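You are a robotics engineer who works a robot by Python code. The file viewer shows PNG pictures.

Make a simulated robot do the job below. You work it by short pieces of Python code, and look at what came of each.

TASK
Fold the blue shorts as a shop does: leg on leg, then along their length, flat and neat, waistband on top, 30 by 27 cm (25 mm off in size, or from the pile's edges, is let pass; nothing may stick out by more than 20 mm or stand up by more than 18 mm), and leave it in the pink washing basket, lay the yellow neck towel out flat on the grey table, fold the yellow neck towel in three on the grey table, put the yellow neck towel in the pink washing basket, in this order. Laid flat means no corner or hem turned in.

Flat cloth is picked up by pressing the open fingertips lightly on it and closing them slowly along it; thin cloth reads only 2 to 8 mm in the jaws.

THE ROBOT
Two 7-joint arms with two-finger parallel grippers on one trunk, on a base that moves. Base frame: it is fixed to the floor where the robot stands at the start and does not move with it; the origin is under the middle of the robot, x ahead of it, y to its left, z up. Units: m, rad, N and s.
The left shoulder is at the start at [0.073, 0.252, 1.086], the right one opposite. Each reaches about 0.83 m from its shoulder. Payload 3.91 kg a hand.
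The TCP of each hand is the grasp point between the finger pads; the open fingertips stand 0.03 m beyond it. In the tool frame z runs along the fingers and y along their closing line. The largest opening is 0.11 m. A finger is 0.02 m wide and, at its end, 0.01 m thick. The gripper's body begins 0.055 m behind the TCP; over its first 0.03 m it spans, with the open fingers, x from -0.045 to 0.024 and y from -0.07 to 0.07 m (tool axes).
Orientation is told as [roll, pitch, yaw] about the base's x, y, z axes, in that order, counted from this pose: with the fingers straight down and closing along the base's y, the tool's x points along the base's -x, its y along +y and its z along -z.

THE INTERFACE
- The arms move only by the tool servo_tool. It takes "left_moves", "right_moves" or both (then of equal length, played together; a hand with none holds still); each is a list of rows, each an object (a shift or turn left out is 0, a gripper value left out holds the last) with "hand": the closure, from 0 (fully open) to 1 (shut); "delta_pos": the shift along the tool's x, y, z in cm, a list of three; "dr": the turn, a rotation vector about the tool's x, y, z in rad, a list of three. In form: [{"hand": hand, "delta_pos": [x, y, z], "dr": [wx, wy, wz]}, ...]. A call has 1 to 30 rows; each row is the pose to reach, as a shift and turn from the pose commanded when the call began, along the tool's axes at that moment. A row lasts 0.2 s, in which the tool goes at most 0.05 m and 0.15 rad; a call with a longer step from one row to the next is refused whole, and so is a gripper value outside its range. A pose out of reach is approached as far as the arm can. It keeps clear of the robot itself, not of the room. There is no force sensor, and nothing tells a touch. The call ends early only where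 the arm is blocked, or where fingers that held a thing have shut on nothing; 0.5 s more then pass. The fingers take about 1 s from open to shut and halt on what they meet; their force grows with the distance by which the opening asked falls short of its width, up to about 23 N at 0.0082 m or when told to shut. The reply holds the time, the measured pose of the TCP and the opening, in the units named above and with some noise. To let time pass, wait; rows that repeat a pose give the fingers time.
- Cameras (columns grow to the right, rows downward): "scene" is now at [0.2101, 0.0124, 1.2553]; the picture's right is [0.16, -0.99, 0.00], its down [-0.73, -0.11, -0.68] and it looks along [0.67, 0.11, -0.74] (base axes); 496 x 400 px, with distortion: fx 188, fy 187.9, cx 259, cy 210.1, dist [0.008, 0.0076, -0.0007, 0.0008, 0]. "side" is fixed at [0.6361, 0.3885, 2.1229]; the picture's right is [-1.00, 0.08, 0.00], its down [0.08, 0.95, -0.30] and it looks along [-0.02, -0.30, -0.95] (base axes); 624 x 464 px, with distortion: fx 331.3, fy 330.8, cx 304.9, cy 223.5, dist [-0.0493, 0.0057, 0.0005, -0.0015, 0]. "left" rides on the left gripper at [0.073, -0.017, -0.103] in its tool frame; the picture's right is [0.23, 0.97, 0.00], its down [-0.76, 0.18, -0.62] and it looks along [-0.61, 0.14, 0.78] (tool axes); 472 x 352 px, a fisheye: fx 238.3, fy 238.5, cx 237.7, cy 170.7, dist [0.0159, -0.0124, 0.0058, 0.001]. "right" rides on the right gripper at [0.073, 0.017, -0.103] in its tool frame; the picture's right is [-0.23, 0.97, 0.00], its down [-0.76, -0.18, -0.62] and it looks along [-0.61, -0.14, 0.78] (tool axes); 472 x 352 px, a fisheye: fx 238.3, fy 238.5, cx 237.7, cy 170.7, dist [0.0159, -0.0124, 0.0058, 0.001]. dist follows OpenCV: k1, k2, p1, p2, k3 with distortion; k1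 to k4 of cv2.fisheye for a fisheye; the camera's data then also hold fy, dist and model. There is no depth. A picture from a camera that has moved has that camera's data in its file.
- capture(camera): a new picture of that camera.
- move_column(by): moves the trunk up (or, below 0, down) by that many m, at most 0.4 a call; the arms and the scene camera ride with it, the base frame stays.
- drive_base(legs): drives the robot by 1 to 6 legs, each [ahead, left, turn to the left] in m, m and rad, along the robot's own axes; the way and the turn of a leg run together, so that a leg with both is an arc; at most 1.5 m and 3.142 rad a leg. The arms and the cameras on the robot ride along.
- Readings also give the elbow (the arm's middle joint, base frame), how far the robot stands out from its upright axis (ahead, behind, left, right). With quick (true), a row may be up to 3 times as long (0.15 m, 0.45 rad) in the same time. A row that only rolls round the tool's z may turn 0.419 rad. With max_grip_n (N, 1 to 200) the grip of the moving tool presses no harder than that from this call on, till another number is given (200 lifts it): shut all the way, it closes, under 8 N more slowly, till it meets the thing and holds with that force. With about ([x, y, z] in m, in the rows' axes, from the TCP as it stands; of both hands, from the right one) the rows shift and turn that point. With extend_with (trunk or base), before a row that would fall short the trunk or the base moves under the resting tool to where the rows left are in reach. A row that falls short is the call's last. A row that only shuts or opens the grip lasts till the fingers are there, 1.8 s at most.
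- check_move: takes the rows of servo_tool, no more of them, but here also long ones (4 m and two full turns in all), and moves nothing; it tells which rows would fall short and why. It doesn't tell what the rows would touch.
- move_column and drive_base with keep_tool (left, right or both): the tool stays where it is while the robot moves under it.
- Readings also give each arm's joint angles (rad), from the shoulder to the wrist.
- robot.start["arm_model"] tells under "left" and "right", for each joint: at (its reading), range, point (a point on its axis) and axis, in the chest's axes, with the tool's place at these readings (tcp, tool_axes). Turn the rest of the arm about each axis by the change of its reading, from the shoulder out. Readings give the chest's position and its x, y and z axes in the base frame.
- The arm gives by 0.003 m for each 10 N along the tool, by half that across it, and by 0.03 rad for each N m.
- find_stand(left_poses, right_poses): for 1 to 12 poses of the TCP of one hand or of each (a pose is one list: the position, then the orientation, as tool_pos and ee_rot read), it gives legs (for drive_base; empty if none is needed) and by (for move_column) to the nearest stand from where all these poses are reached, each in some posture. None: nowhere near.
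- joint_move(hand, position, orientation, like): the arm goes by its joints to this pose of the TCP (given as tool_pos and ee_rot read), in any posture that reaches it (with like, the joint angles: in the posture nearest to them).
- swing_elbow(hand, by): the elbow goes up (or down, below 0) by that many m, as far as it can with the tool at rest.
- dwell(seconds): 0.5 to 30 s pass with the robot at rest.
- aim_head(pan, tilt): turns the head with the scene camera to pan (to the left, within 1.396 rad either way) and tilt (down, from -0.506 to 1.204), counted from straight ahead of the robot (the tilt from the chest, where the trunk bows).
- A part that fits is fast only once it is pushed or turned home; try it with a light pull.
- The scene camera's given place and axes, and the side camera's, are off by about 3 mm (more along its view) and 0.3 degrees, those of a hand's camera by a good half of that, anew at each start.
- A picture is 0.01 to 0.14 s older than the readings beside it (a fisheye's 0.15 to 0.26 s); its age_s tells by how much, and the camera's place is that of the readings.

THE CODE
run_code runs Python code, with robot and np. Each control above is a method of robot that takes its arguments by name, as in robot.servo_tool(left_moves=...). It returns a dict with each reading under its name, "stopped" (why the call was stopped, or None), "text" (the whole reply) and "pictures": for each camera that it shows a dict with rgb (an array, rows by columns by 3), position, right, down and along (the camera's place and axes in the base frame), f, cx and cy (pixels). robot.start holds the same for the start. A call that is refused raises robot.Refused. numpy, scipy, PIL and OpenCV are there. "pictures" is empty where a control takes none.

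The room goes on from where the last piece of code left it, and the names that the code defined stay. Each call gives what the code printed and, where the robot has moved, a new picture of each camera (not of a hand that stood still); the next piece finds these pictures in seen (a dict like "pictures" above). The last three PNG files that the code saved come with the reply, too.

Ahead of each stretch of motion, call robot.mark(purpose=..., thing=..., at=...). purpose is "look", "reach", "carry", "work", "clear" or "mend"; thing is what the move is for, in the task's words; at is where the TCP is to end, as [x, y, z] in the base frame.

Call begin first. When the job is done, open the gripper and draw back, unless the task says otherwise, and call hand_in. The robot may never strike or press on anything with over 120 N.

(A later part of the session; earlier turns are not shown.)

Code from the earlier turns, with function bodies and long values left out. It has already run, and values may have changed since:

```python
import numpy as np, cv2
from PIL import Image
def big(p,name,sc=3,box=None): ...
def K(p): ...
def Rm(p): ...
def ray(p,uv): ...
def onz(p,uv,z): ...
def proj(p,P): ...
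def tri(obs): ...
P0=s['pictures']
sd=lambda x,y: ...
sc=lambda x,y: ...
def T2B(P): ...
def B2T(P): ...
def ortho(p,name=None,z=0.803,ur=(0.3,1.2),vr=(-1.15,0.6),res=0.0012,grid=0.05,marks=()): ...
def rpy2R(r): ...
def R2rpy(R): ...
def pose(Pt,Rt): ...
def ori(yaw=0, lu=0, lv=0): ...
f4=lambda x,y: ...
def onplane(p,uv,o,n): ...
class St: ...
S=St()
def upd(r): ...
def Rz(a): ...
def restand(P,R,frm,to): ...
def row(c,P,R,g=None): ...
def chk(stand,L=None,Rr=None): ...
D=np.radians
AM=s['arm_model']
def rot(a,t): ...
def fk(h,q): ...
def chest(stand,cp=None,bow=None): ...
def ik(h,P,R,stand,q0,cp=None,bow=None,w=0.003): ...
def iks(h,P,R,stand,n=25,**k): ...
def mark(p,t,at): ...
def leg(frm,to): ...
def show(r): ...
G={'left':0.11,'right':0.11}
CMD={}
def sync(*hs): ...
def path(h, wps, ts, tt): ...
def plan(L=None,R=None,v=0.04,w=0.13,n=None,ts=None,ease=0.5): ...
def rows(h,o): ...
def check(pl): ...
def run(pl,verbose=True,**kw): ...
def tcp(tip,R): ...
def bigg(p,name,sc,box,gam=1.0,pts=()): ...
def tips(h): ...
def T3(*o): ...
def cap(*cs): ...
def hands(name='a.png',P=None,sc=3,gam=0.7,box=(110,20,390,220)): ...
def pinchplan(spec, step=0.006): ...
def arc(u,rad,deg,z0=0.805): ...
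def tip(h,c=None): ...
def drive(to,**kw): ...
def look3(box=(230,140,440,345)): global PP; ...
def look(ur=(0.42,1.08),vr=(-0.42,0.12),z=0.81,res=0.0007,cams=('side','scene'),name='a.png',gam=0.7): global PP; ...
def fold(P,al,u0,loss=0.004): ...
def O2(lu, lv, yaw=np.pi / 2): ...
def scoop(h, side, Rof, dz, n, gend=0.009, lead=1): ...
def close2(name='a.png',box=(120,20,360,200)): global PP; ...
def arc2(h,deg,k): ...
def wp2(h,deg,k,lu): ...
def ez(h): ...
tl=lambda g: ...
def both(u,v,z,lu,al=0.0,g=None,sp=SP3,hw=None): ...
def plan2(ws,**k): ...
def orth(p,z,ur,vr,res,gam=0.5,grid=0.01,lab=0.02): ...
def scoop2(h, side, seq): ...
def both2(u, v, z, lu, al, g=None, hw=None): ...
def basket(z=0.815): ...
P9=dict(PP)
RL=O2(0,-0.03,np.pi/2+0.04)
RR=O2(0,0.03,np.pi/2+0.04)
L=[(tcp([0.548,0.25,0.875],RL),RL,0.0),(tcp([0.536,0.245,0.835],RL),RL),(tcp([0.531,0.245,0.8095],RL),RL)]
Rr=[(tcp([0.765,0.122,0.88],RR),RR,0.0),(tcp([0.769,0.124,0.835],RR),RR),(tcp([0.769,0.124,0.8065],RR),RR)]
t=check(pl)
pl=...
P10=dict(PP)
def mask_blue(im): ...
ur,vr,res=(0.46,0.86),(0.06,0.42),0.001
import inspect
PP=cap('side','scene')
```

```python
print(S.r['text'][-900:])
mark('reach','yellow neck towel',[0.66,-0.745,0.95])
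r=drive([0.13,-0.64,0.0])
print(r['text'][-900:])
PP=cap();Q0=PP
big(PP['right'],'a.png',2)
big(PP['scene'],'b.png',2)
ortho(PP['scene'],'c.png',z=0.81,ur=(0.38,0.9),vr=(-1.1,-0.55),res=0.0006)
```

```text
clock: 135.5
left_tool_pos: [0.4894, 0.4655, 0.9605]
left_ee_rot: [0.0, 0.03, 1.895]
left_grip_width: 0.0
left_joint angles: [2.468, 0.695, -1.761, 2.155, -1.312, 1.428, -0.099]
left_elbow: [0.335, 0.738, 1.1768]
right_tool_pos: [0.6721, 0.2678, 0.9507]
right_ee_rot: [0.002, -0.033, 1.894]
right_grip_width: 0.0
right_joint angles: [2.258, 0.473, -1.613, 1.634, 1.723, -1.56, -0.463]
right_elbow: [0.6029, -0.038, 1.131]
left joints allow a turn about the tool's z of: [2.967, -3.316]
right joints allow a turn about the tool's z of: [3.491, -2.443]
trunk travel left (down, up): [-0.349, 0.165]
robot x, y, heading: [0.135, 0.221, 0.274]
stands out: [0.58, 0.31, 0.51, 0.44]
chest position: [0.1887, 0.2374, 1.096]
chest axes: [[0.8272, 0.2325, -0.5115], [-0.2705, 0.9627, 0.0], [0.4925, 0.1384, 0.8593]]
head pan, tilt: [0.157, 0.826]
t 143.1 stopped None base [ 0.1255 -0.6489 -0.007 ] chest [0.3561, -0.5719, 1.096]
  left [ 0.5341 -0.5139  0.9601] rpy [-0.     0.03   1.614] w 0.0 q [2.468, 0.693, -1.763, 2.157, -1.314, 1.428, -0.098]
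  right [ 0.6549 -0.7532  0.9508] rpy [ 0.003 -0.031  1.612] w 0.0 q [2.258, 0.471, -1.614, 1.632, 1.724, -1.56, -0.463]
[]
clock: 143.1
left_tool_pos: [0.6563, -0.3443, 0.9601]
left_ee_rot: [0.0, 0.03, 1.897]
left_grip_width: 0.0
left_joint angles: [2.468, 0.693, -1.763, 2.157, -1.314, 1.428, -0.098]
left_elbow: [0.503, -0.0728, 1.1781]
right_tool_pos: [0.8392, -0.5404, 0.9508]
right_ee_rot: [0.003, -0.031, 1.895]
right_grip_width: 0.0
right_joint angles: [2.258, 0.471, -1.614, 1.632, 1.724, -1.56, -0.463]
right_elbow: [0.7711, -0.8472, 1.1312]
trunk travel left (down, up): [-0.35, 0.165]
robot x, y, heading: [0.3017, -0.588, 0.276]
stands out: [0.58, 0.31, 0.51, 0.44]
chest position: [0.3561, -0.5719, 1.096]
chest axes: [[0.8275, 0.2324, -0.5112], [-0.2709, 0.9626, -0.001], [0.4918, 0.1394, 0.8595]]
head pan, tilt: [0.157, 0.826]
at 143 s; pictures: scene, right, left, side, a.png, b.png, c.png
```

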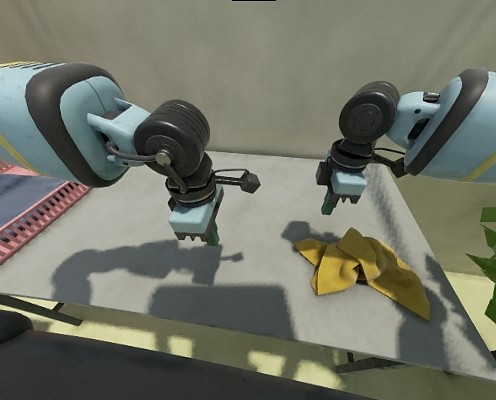

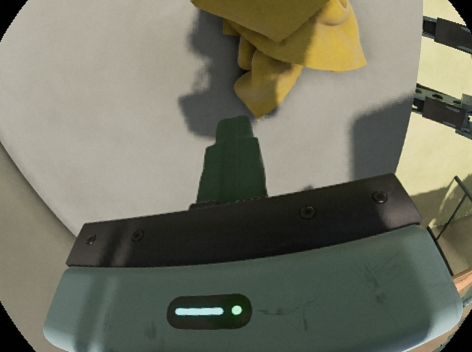

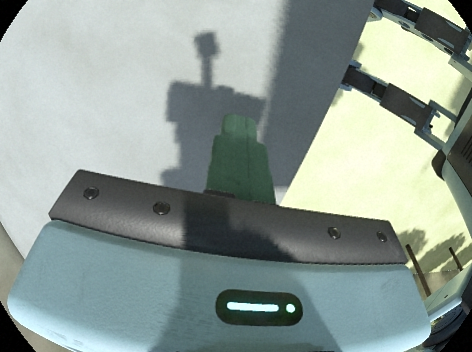

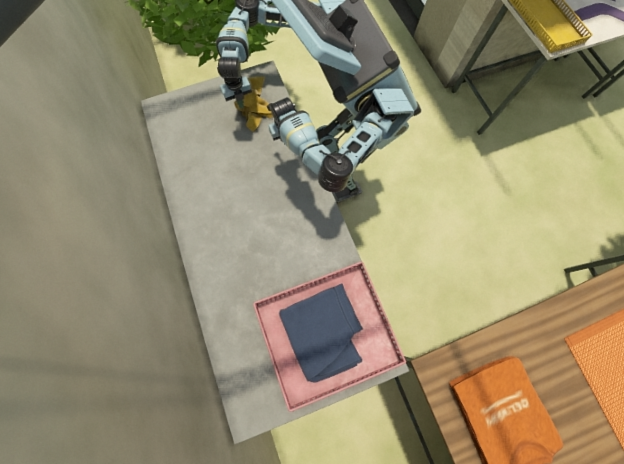

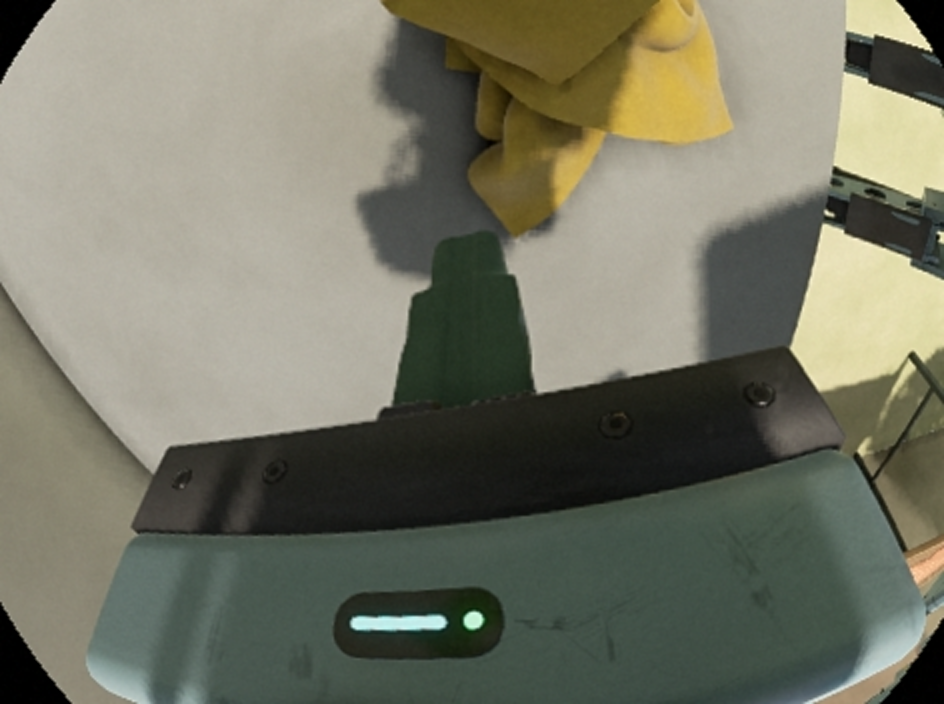

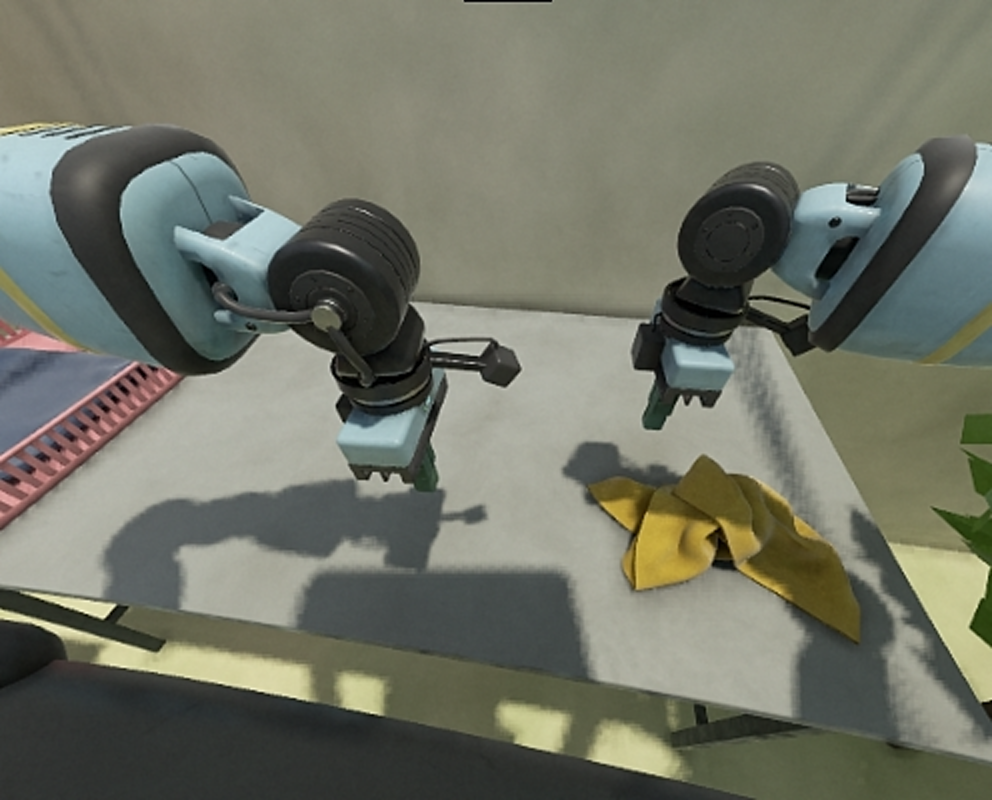

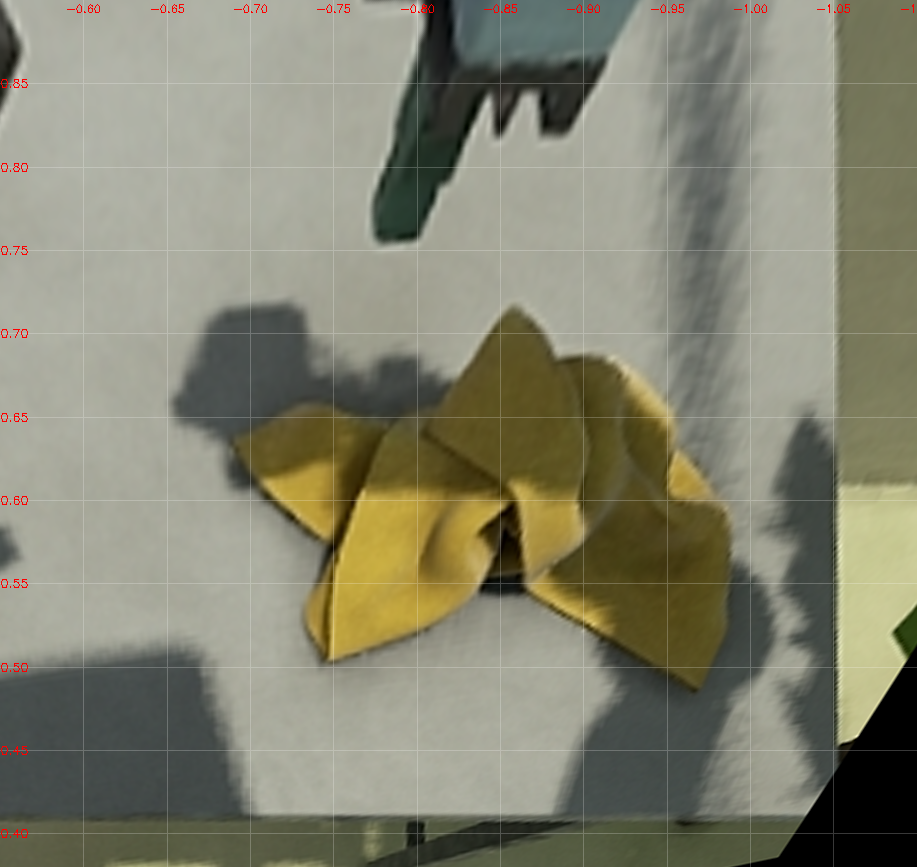

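```python
def avg(cam,n=6):
    ps=[cap(cam)[cam] for i in range(n)]
    p=dict(ps[-1]);p['rgb']=np.mean([q['rgb'].astype(float) for q in ps],0)
    for k in('position',): p[k]=np.mean([q[k] for q in ps],0)
    return p
A0={c:avg(c) for c in('scene','right','side')}
bigg(A0['scene'],'a.png',7,(285,215,440,330),0.6)
bigg(A0['right'],'b.png',6,(180,0,380,130),0.7)
bigg(P0['side'],'c.png',12,(220,65,290,140),0.7)
print(A0['right']['position'],B2T(A0['right']['position']))
```

```text
[ 0.848  -0.6185  1.0516] [ 0.64155986 -0.83069079  1.0516    ]
at 143 s; pictures: a.png, b.png, c.png
```

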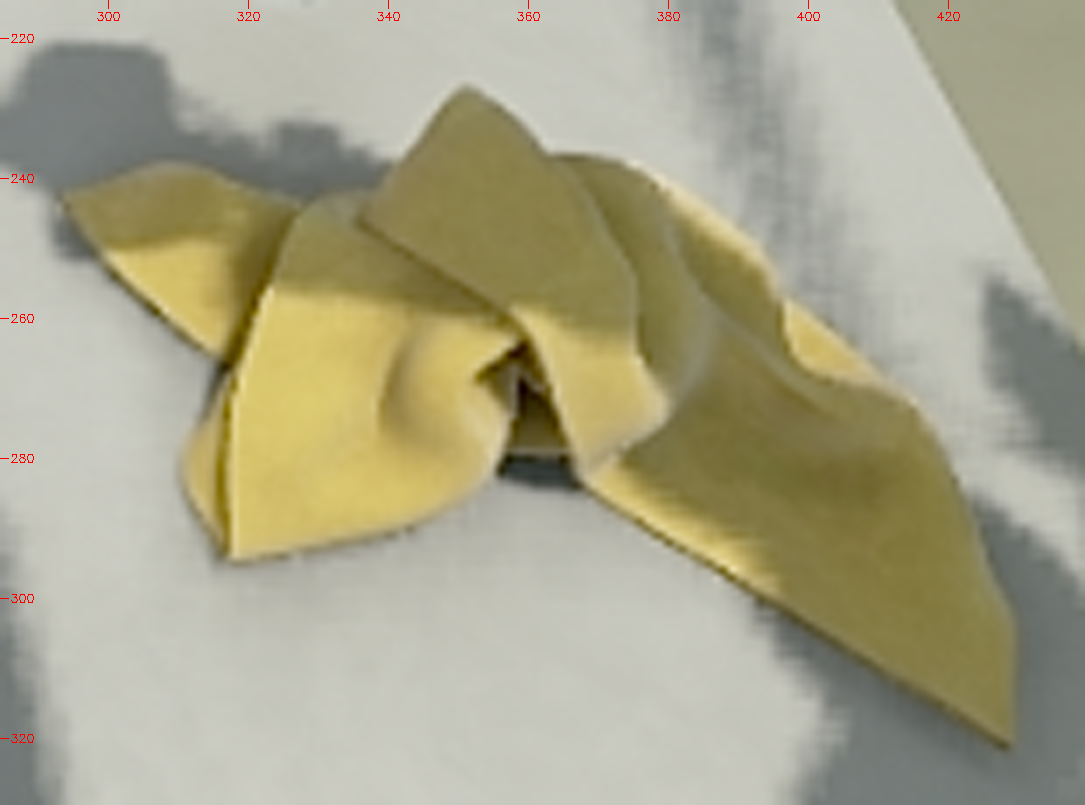

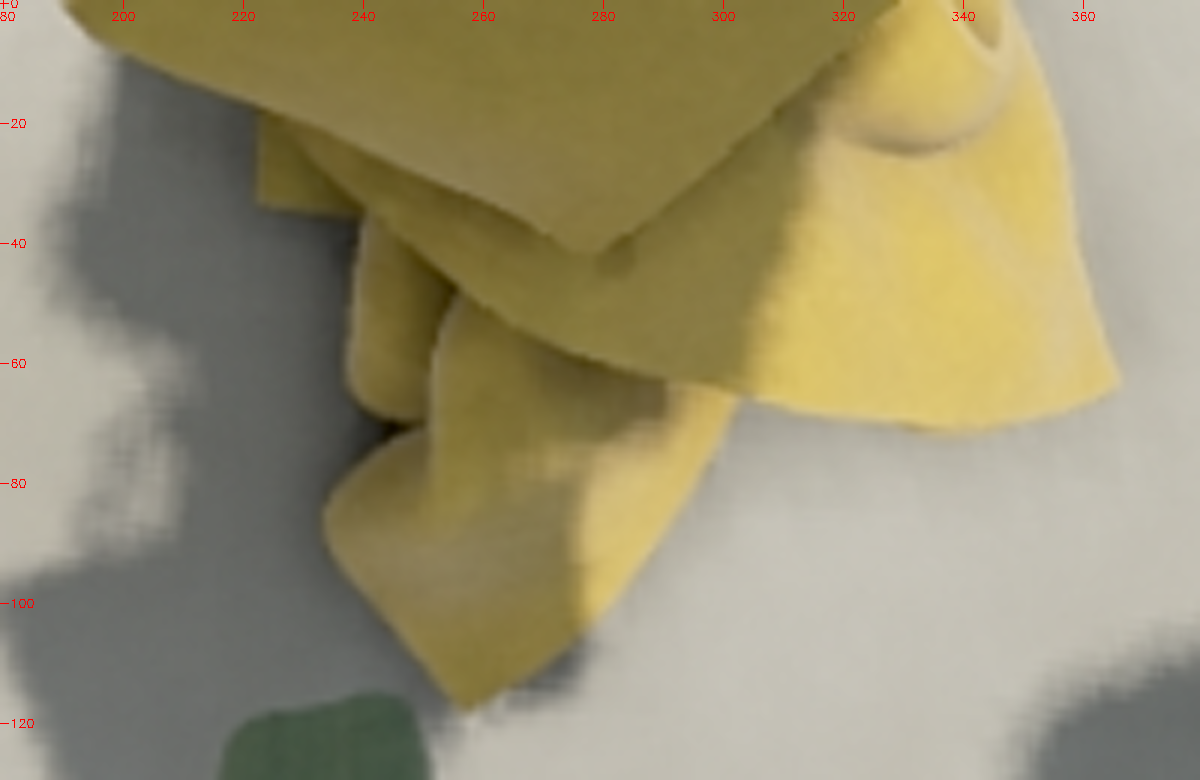

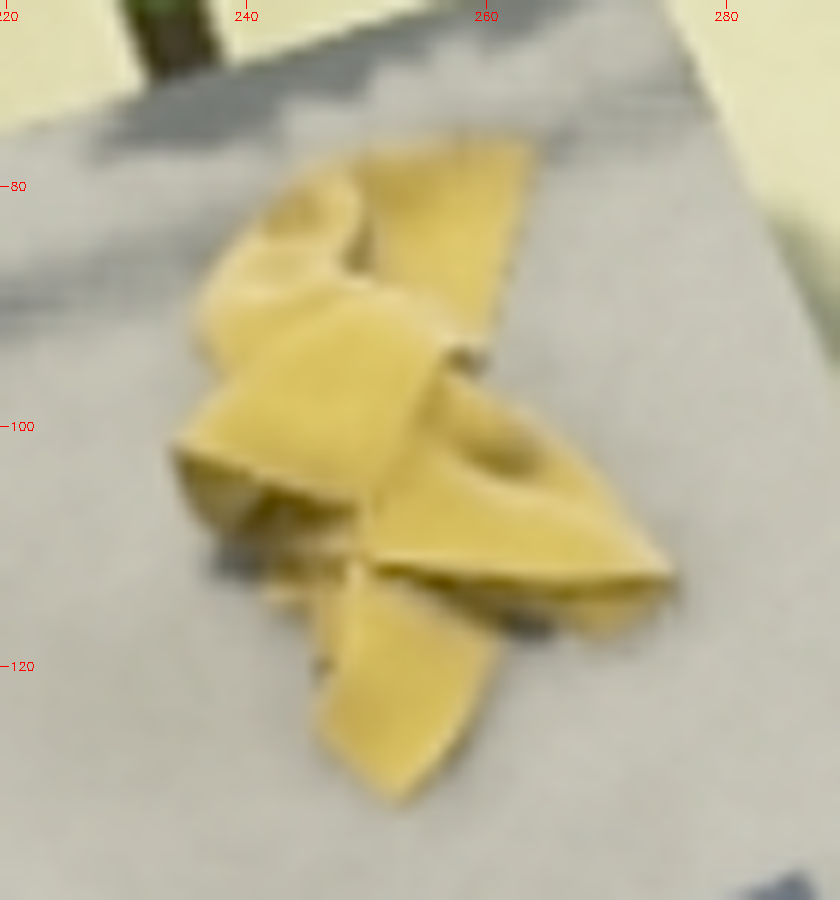

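```python
sc,rc,sd=A0['scene'],A0['right'],P0['side']
print('A',T3((sc,(335.3,245.8)),(rc,(278,42)),(sd,(249,106.5))))
print('peak',T3((sc,(351,227)),(rc,(190,0)),(sd,(233.7,101.7))))
print('C',T3((sc,(293.3,243)),(rc,(257.3,118)),(sd,(252.7,131.5))))
print('E',T3((sc,(317.6,294.3)),(rc,(366.3,63.3)),(sd,(276,112.5))))
print('D',T3((rc,(222.3,33.8)),(sd,(241,114.5))), B2T(onz(rc,[(222.3,33.8)],0.803)[0]))
print('B',T3((sc,(429,321.5)),(sd,(264.3,76))),B2T(onz(sc,[(429,321.5)],0.802)[0]))
print('F',T3((sc,(368,282)),(sd,(258,93.5))))
```

```text
A (array([ 0.6146, -0.7917,  0.853 ]), [0.0045, 0.0013, 0.0041])
peak (array([ 0.6744, -0.838 ,  0.8594]), [0.0049, 0.0022, 0.003])
C (array([ 0.6395, -0.6949,  0.8017]), [0.0044, 0.0027, 0.0031])
E (array([ 0.5061, -0.7514,  0.8064]), [0.0031, 0.0021, 0.0033])
D (array([ 0.6607, -0.8018,  0.8082]), [0.0007, 0.0007]) [ 0.6603749 -0.8010604  0.803    ]
B (array([ 0.4877, -0.9742,  0.8066]), [0.0026, 0.0026]) [ 0.48813988 -0.97453566  0.802     ]
F (array([ 0.5495, -0.8673,  0.8225]), [0.0069, 0.0069])
at 143 s; pictures: none, as the robot has not moved
```

```python
sync()
Rb=O2(0,0,np.pi/2+0.25)
mark('reach','yellow neck towel',[0.505,-0.966,0.83])
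R1=O2(0,0,np.pi/2+0.12)
pl=plan(R=[([0.60,-0.895,0.955],R1,0.06)],v=0.045)
print(check(pl));run(pl)
A1={c:avg(c,4) for c in('right',)}
bigg(A1['right'],'a.png',4,(100,0,400,230),0.7)
```

```text
every row is in reach
!! clock: 144.7
left_tool_pos: [0.6542, -0.3407, 0.9601]
left_ee_rot: [-0.002, 0.033, 1.897]
left_grip_width: 0.0
left_joint angles: [2.468, 0.693, -1.761, 2.155, -1.314, 1.428, -0.098]
left_elbow: [0.502, -0.072, 1.177]
right_tool_pos: [0.8272, -0.5489, 0.959]
right_ee_rot: [-0.009, -0.019, 1.934]
right_grip_width: 0.0482
right_joint angles: [2.265, 0.51, -1.593, 1.702, 1.717, -1.581, -0.464]
right_elbow: [0.768, -0.8592, 1.1331]
right joints allow a turn about the tool's z of: [3.491, -2.443]
trunk travel left (down, up): [-0.35, 0.165]
robot x, y, heading: [0.3012, -0.5893, 0.275]
stands out: [0.57, 0.31, 0.52, 0.44]
chest position: [0.3538, -0.5683, 1.096]
chest axes: [[0.8282, 0.2317, -0.5103], [-0.2717, 0.9624, -0.0041], [0.4901, 0.142, 0.86]]
head pan, tilt: [0.157, 0.826]
stopped in row 3 (right hand): the arm was blocked; the commanded pose is now the measured one
t 144.7 rows 4 chest z 1.096
  right [ 0.641  -0.7581  0.959 ] err mm [ 41.  136.9   4. ] rot err [ 0.02  -0.007 -0.04 ] w 0.0482 q [2.265, 0.51, -1.593, 1.702, 1.717, -1.581, -0.464]
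at 145 s; pictures: scene, right, left, side, a.png
```

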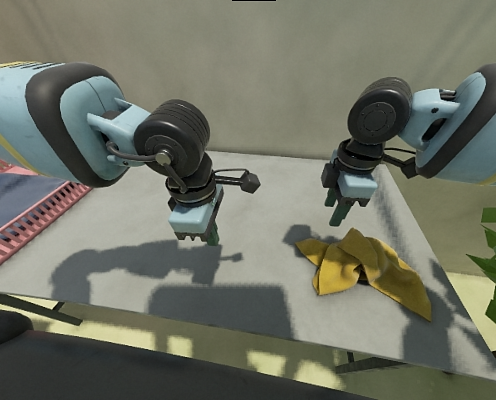

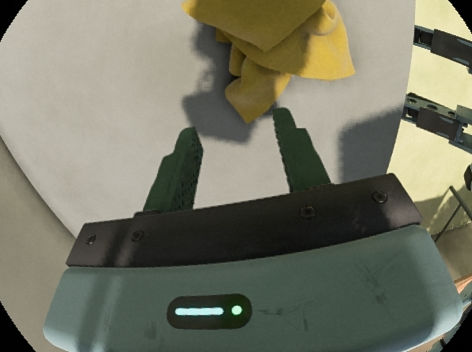

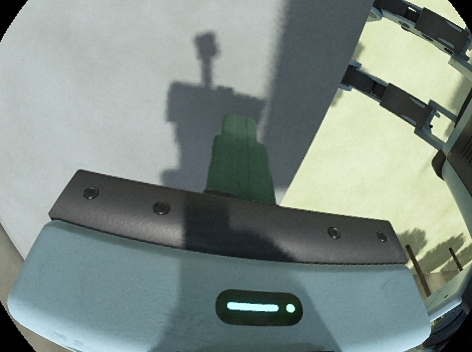

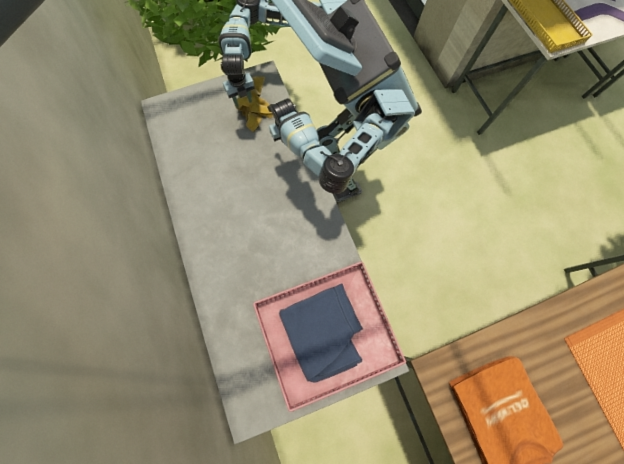

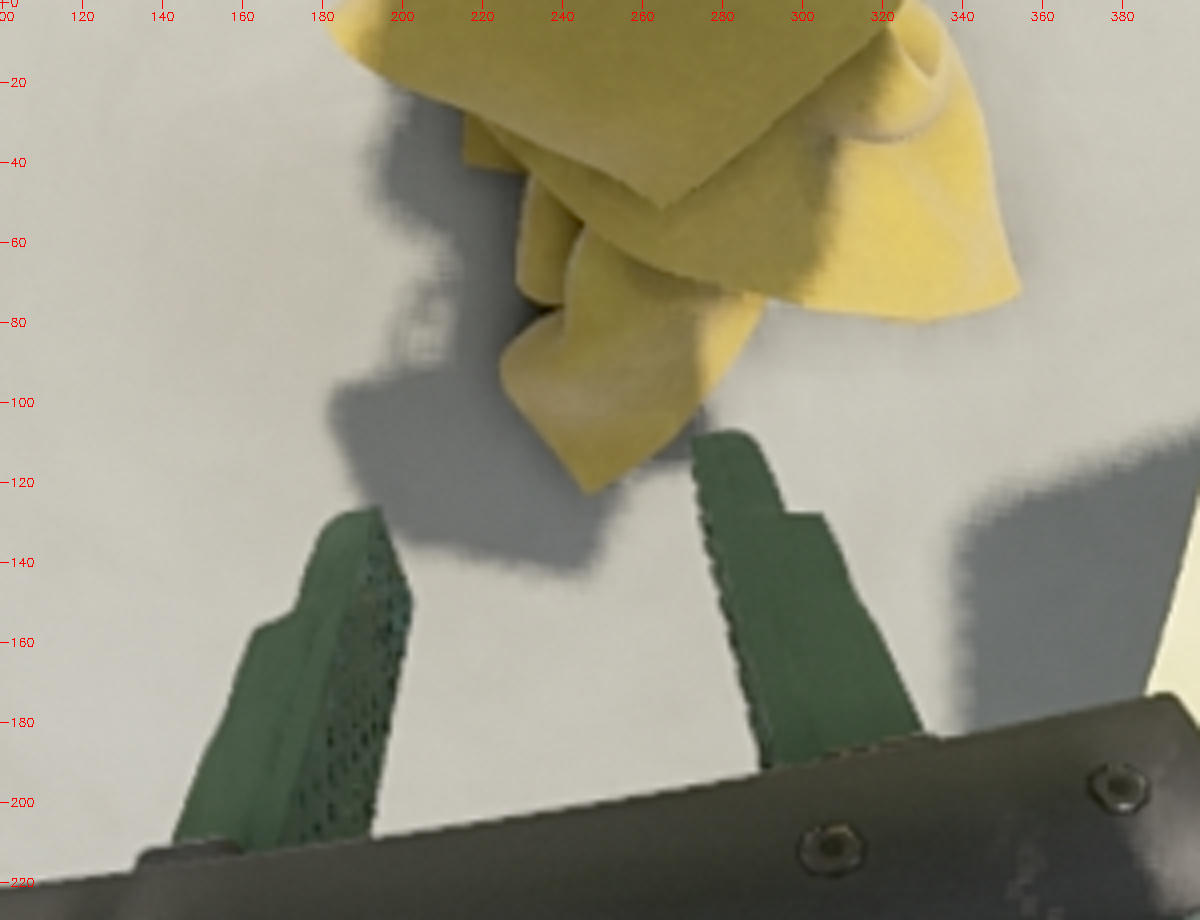

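```python
sync();print(G, S.r['right_grip_width'])
A2={c:avg(c,4) for c in('side','scene')}
box=(110,0,330,130)
ims=[bigg(p,None,4,box,0.8) for p in (P10['side'],A0['side'],A2['side'])]
Image.fromarray(np.vstack(ims)).save('a.png')
d=np.abs(A2['side']['rgb']-A0['side']['rgb']).max(2)
Image.fromarray(cv2.resize(np.clip(d*4,0,255).astype(np.uint8)[:200,60:460],None,fx=3,fy=3,interpolation=cv2.INTER_NEAREST)).save('b.png')
box=(400,150,496,400)
Image.fromarray(np.hstack([bigg(p,None,4,box,0.8) for p in (A0['scene'],A2['scene'])])).save('c.png')
print(B2T(S.r['right_elbow']))
```

```text
{'left': np.float64(0.0), 'right': np.float64(0.06)} 0.0482
[ 0.49752962 -1.03947723  1.1331    ]
at 145 s; pictures: a.png, b.png, c.png
```

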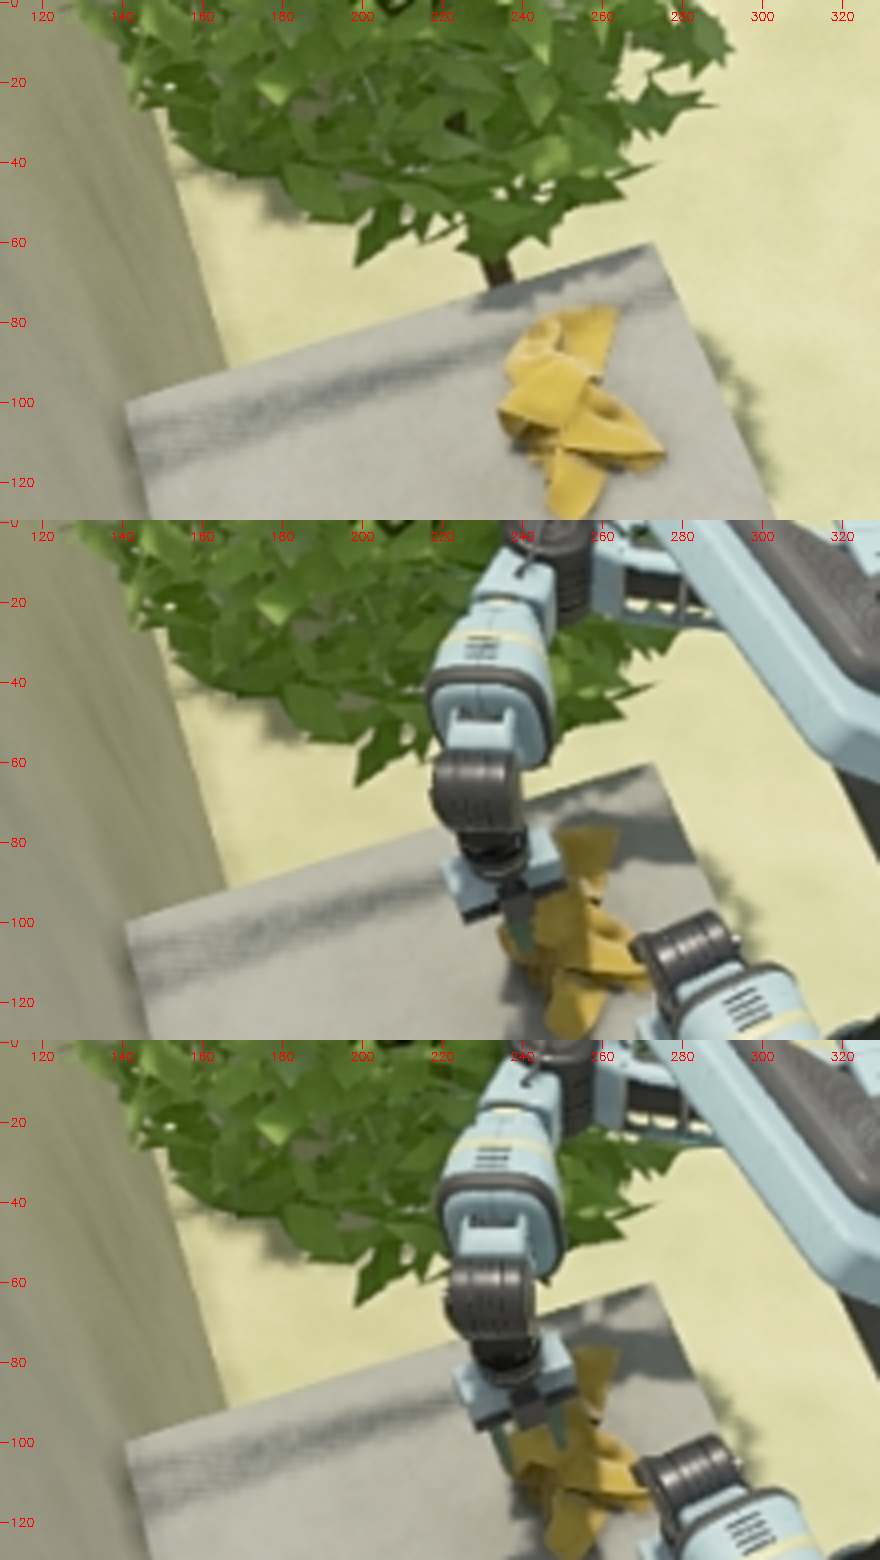

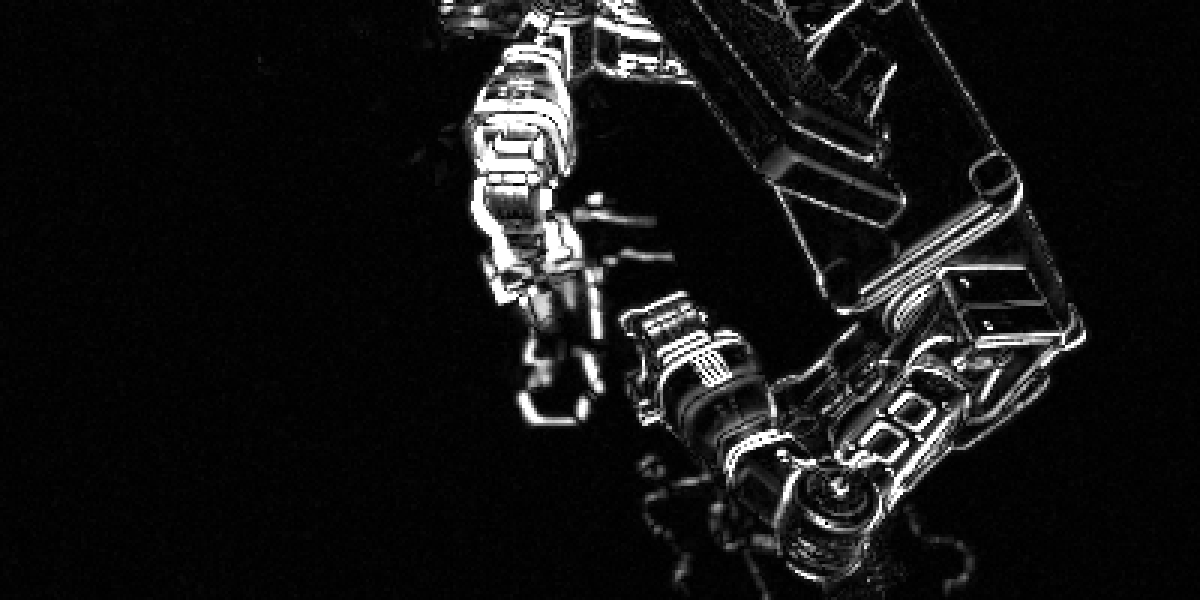

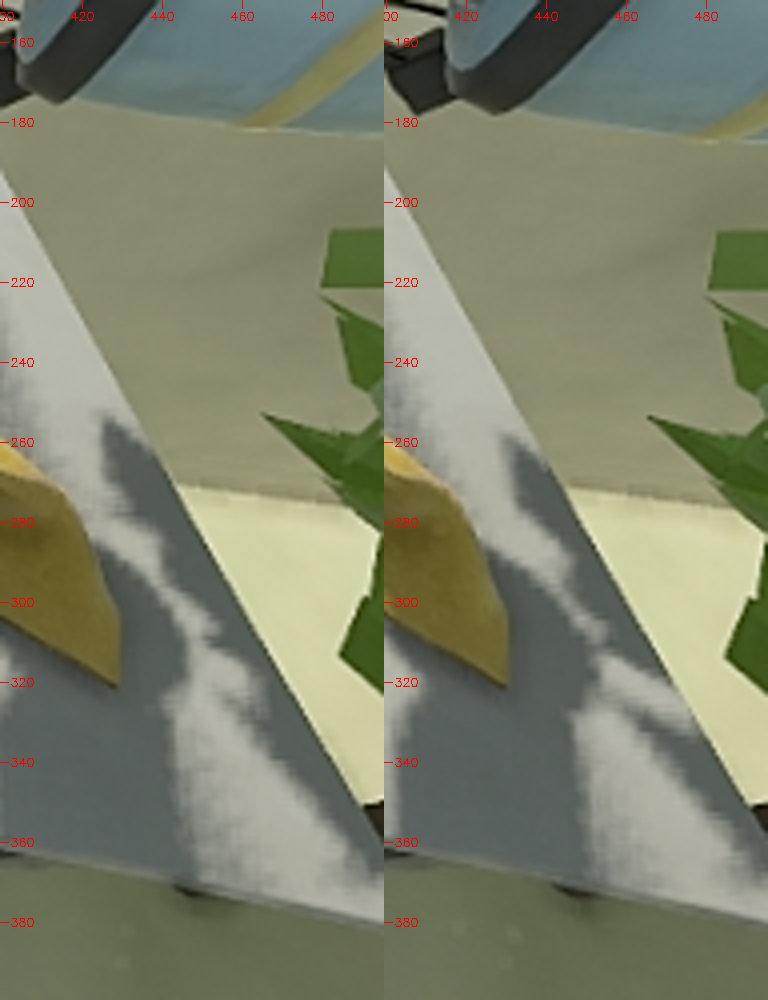

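```python
sc,sd=A0['scene'],P10['side']
for a in [(465,253),(480,223.5)]:
    for b in [(198,66),(187,55),(226,63),(246,61),(215,54),(156,34),(142,27)]:
        X,e=T3((sc,a),(sd,b))
        if e[0]<0.015: print(a,b,X,e)
ims=[]
for nm in ['P0','P1','P2','P3']:
    P=globals().get(nm)
    if P and 'scene' in P:
        ims.append(P['scene']['rgb']);print(nm,B2T(P['scene']['position']))
st=robot.start['pictures'];print(st.keys())
ims=[st['scene']['rgb']]+ims
Image.fromarray(np.hstack(ims[:3]).astype(np.uint8)).save('a.png')
print(B2T(sd['position']))
for z in (0.8,0.9,1.0,1.1,1.2,1.3):
    print(z,[B2T(onz(sd,[uv],z)[0])[:2].round(2) for uv in [(198,66),(246,61),(272,40),(292,14),(128,2),(235,2)]])
```

```text
(465, 253) (198, 66) [ 0.7843 -1.3025  0.661 ] [0.0036, 0.0036]
(465, 253) (226, 63) [ 0.6433 -1.0891  0.8451] [0.0023, 0.0023]
(465, 253) (246, 61) [ 0.5621 -0.9659  0.9513] [0.0058, 0.0058]
(480, 223.5) (187, 55) [ 0.8143 -1.2705  0.7826] [0.0027, 0.0027]
(480, 223.5) (215, 54) [ 0.6804 -1.0902  0.9131] [0.0013, 0.0013]
P0 [ 0.2052052  -0.04676106  1.2553    ]
P1 [ 0.35887266 -0.62528321  1.2548    ]
P2 [ 0.35860026 -0.62478743  1.2548    ]
P3 [ 0.32057893 -0.13956947  1.2546    ]
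dict_keys(['scene', 'right', 'left', 'side'])
[0.71928104 0.19542325 2.1229    ]
0.8 [array([ 0.78, -1.16]), array([ 0.54, -1.11]), array([ 0.38, -1.19]), array([ 0.22, -1.33]), array([ 1.03, -1.75]), array([ 0.48, -1.53])]
0.9 [array([ 0.77, -1.06]), array([ 0.56, -1.01]), array([ 0.4 , -1.09]), array([ 0.25, -1.21]), array([ 1.01, -1.61]), array([ 0.49, -1.4 ])]
1.0 [array([ 0.77, -0.96]), array([ 0.57, -0.91]), array([ 0.43, -0.98]), array([ 0.29, -1.1 ]), array([ 0.98, -1.46]), array([ 0.51, -1.27])]
1.1 [array([ 0.76, -0.86]), array([ 0.58, -0.81]), array([ 0.45, -0.88]), array([ 0.33, -0.98]), array([ 0.96, -1.31]), array([ 0.53, -1.14])]
1.2 [array([ 0.76, -0.75]), array([ 0.6 , -0.71]), array([ 0.48, -0.77]), array([ 0.37, -0.87]), array([ 0.94, -1.17]), array([ 0.55, -1.01])]
1.3 [array([ 0.76, -0.65]), array([ 0.61, -0.61]), array([ 0.51, -0.67]), array([ 0.41, -0.75]), array([ 0.91, -1.02]), array([ 0.57, -0.88])]
at 145 s; pictures: a.png
```

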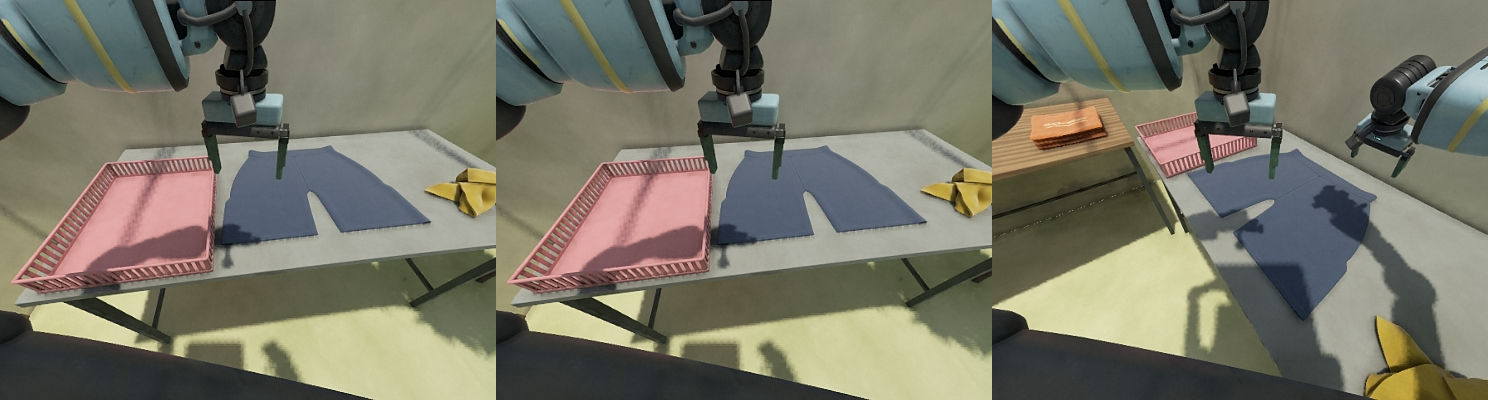

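```python
G['right']=0.0482
st=np.array([0.22,-0.44,D(-55)])
Bc=np.array([0.488,-0.972]);Cc=np.array([0.64,-0.693])
RB=O2(0,0,np.pi/2+D(-28));RC=O2(0,0,np.pi/2+D(-49))
Ru=O2(0,0,0.0)
L=[([0.62,-0.715,0.90],RC),([0.62,-0.715,0.83],RC),([0.70,-0.70,1.1],O2(0,0,0.4)),([0.84,-0.72,1.25],O2(0.4,0,0.0)),([0.84,-0.72,1.4],O2(0.9,0,0.0)),([0.84,-0.72,1.55],O2(1.3,0,0.0)),([0.84,-0.72,1.1],O2(0.4,0,0.0)),([0.84,-0.70,0.83],O2(0.4,0,0.0))]
R_=[([0.51,-0.955,0.90],RB),([0.51,-0.955,0.83],RB),([0.52,-0.90,1.1],O2(0,0,0.5)),([0.53,-0.72,1.25],O2(0.4,0,0.0)),([0.53,-0.72,1.4],O2(0.9,0,0.0)),([0.53,-0.72,1.55],O2(1.3,0,0.0)),([0.53,-0.72,1.1],O2(0.4,0,0.0)),([0.53,-0.70,0.83],O2(0.4,0,0.0))]
print(chk(st,L[:4],R_[:4]))
for h,W in(('left',L),('right',R_)):
    q=np.array(S.r[h+'_joint angles'])
    for P,R in W:
        q,e,m,pts=ik(h,P,R,st,q);print(h,np.round(P,2),q.round(2),round(e,4),round(m,2),'elbow',pts[3].round(2))
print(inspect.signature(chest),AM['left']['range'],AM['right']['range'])
A0r=A0['right'];Image.fromarray(orth(A0r,0.803,(0.56,0.70),(-0.80,-0.66),0.0002,gam=0.7)).save('a.png')
```

```text
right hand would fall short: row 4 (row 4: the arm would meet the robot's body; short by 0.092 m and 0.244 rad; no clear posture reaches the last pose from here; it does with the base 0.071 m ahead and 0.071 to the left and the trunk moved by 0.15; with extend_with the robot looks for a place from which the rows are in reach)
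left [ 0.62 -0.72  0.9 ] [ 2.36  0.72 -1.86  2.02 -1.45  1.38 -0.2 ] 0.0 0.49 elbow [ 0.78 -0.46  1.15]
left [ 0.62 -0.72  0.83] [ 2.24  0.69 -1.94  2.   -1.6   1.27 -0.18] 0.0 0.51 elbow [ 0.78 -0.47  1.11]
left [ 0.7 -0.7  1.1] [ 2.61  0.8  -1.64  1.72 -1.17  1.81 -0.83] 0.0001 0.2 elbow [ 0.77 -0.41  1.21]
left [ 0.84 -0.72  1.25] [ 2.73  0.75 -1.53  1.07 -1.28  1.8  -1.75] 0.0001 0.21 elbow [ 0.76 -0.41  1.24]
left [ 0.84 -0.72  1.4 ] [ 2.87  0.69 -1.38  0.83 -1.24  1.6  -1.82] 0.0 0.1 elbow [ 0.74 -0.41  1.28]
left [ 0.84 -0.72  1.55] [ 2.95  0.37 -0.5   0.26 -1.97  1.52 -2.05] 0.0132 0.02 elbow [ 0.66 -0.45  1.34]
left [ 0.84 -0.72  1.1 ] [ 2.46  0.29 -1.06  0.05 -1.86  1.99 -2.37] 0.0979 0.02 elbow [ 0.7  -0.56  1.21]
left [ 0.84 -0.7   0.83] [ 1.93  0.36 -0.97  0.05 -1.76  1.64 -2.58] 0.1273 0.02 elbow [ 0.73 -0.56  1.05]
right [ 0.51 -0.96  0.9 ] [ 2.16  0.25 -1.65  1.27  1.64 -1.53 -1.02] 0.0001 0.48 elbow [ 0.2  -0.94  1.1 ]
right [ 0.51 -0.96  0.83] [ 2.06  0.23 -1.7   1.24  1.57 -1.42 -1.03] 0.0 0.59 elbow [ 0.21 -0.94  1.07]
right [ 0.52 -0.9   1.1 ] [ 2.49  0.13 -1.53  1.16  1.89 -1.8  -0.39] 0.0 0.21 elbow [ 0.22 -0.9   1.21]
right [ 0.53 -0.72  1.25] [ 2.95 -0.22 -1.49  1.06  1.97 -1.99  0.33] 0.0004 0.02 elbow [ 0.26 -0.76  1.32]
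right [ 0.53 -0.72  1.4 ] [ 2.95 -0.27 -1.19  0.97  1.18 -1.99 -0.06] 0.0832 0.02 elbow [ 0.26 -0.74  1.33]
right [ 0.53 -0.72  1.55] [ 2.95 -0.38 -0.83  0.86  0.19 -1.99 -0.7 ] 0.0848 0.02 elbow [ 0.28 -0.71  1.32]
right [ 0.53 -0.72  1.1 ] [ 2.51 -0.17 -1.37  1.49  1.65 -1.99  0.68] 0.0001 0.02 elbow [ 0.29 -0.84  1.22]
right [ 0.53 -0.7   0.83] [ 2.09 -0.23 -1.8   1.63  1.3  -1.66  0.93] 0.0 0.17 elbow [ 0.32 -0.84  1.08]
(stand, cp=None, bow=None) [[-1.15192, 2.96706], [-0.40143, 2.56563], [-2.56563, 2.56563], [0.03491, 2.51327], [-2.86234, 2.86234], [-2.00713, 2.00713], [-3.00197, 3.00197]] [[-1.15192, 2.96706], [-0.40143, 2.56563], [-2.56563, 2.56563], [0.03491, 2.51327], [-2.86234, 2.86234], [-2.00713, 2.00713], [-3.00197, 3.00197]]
at 145 s; pictures: scene, side, a.png
```

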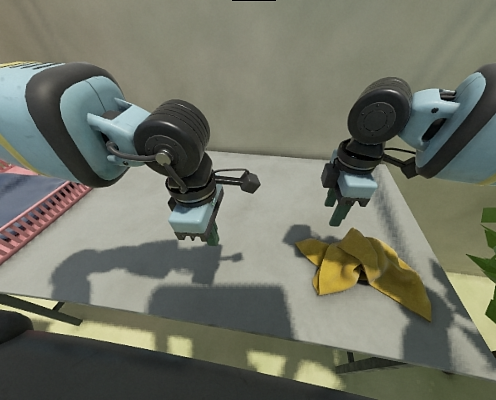

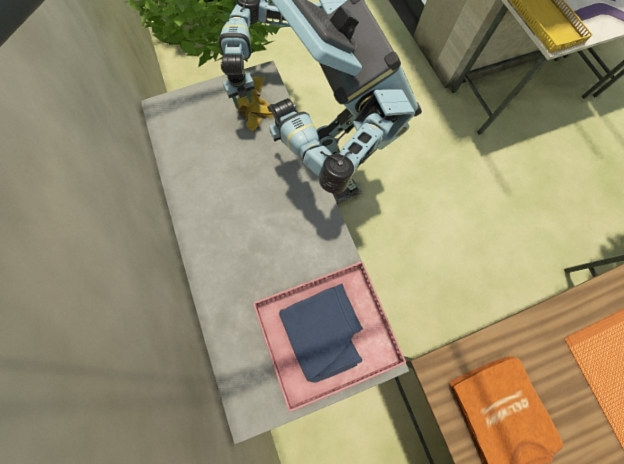

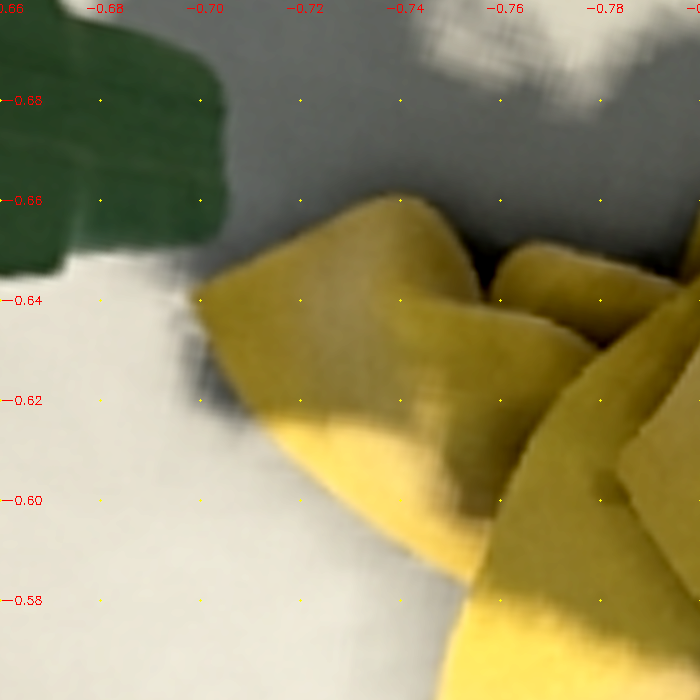

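```python
def twistpath(frm,lg,n=10):
    out=[]
    for s in np.linspace(0,1,n+1):
        th=lg[2]*s;k=1 if abs(th)<1e-6 else np.sin(th/2)/(th/2)
        d=Rz(frm[2]+th/2)@np.array([lg[0]*s*k,lg[1]*s*k,0]);out.append(np.array([frm[0]+d[0],frm[1]+d[1],frm[2]+th]))
    return out
mid=np.array([0.16,-0.52,D(-8)]);st=np.array([0.22,-0.44,D(-55)])
l1,l2=leg(S.base,mid),leg(mid,st);print(l1,l2)
el=B2T(S.r['right_elbow'])
for s in twistpath(S.base,l1,4)+twistpath(mid,l2,8):
    print(s.round(3),restand(el,np.eye(3),S.base,s)[0].round(3),restand(S.right[0],np.eye(3),S.base,s)[0].round(3))
```

```text
[0.025673694063653205, 0.13231269465857678, -0.1316263401595464] [0.009626156942911213, 0.10240834603534342, -0.8203047484373349]
[ 0.125 -0.65  -0.008] [ 0.498 -1.039  1.133] [ 0.641 -0.758  0.959]
[ 0.132 -0.617 -0.041] [ 0.492 -1.019  1.133] [ 0.644 -0.742  0.959]
[ 0.14  -0.584 -0.074] [ 0.487 -0.998  1.133] [ 0.648 -0.726  0.959]
[ 0.15  -0.552 -0.107] [ 0.482 -0.976  1.133] [ 0.653 -0.71   0.959]
[ 0.16 -0.52 -0.14] [ 0.479 -0.955  1.133] [ 0.658 -0.695  0.959]
[ 0.16 -0.52 -0.14] [ 0.479 -0.955  1.133] [ 0.658 -0.695  0.959]
[ 0.164 -0.508 -0.242] [ 0.436 -0.973  1.133] [ 0.641 -0.733  0.959]
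[ 0.168 -0.496 -0.345] [ 0.392 -0.987  1.133] [ 0.62  -0.768  0.959]
[ 0.175 -0.484 -0.447] [ 0.346 -0.996  1.133] [ 0.596 -0.802  0.959]
[ 0.182 -0.474 -0.55 ] [ 0.3   -1.     1.133] [ 0.568 -0.833  0.959]
[ 0.19  -0.464 -0.652] [ 0.254 -0.999  1.133] [ 0.538 -0.86   0.959]
[ 0.199 -0.455 -0.755] [ 0.208 -0.994  1.133] [ 0.505 -0.885  0.959]
[ 0.209 -0.447 -0.857] [ 0.163 -0.984  1.133] [ 0.469 -0.906  0.959]
[ 0.22 -0.44 -0.96] [ 0.119 -0.97   1.133] [ 0.432 -0.923  0.959]
at 145 s; pictures: none, as the robot has not moved
```

```python
mark('mend','yellow neck towel',[0.432,-0.923,0.959])
r=robot.drive_base(legs=[l1,l2]);show(r);sync();print([l for l in r['text'].split('\n') if ':' not in l or 'short' in l or 'bump' in l])
A3={c:avg(c,4) for c in('left','right','scene','side')}
bigg(A3['right'],'a.png',4,(100,0,400,230),0.7)
bigg(A3['scene'],'b.png',5,(170,170,400,350),0.7)
print(B2T(r['right_elbow']))
```

```text
t 148.9 stopped None base [ 0.2201 -0.4368 -0.966 ] chest [0.3783, -0.394, 1.0962]
  left [ 0.5658 -0.6941  0.9602] rpy [0.    0.03  0.656] w 0.0 q [2.468, 0.693, -1.761, 2.157, -1.314, 1.428, -0.098]
  right [ 0.425  -0.9251  0.9579] rpy [-0.009 -0.021  0.693] w 0.0482 q [2.264, 0.51, -1.593, 1.703, 1.714, -1.583, -0.464]
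[]
[ 0.11449547 -0.96641338  1.1331    ]
at 149 s; pictures: scene, right, left, side, a.png, b.png
```

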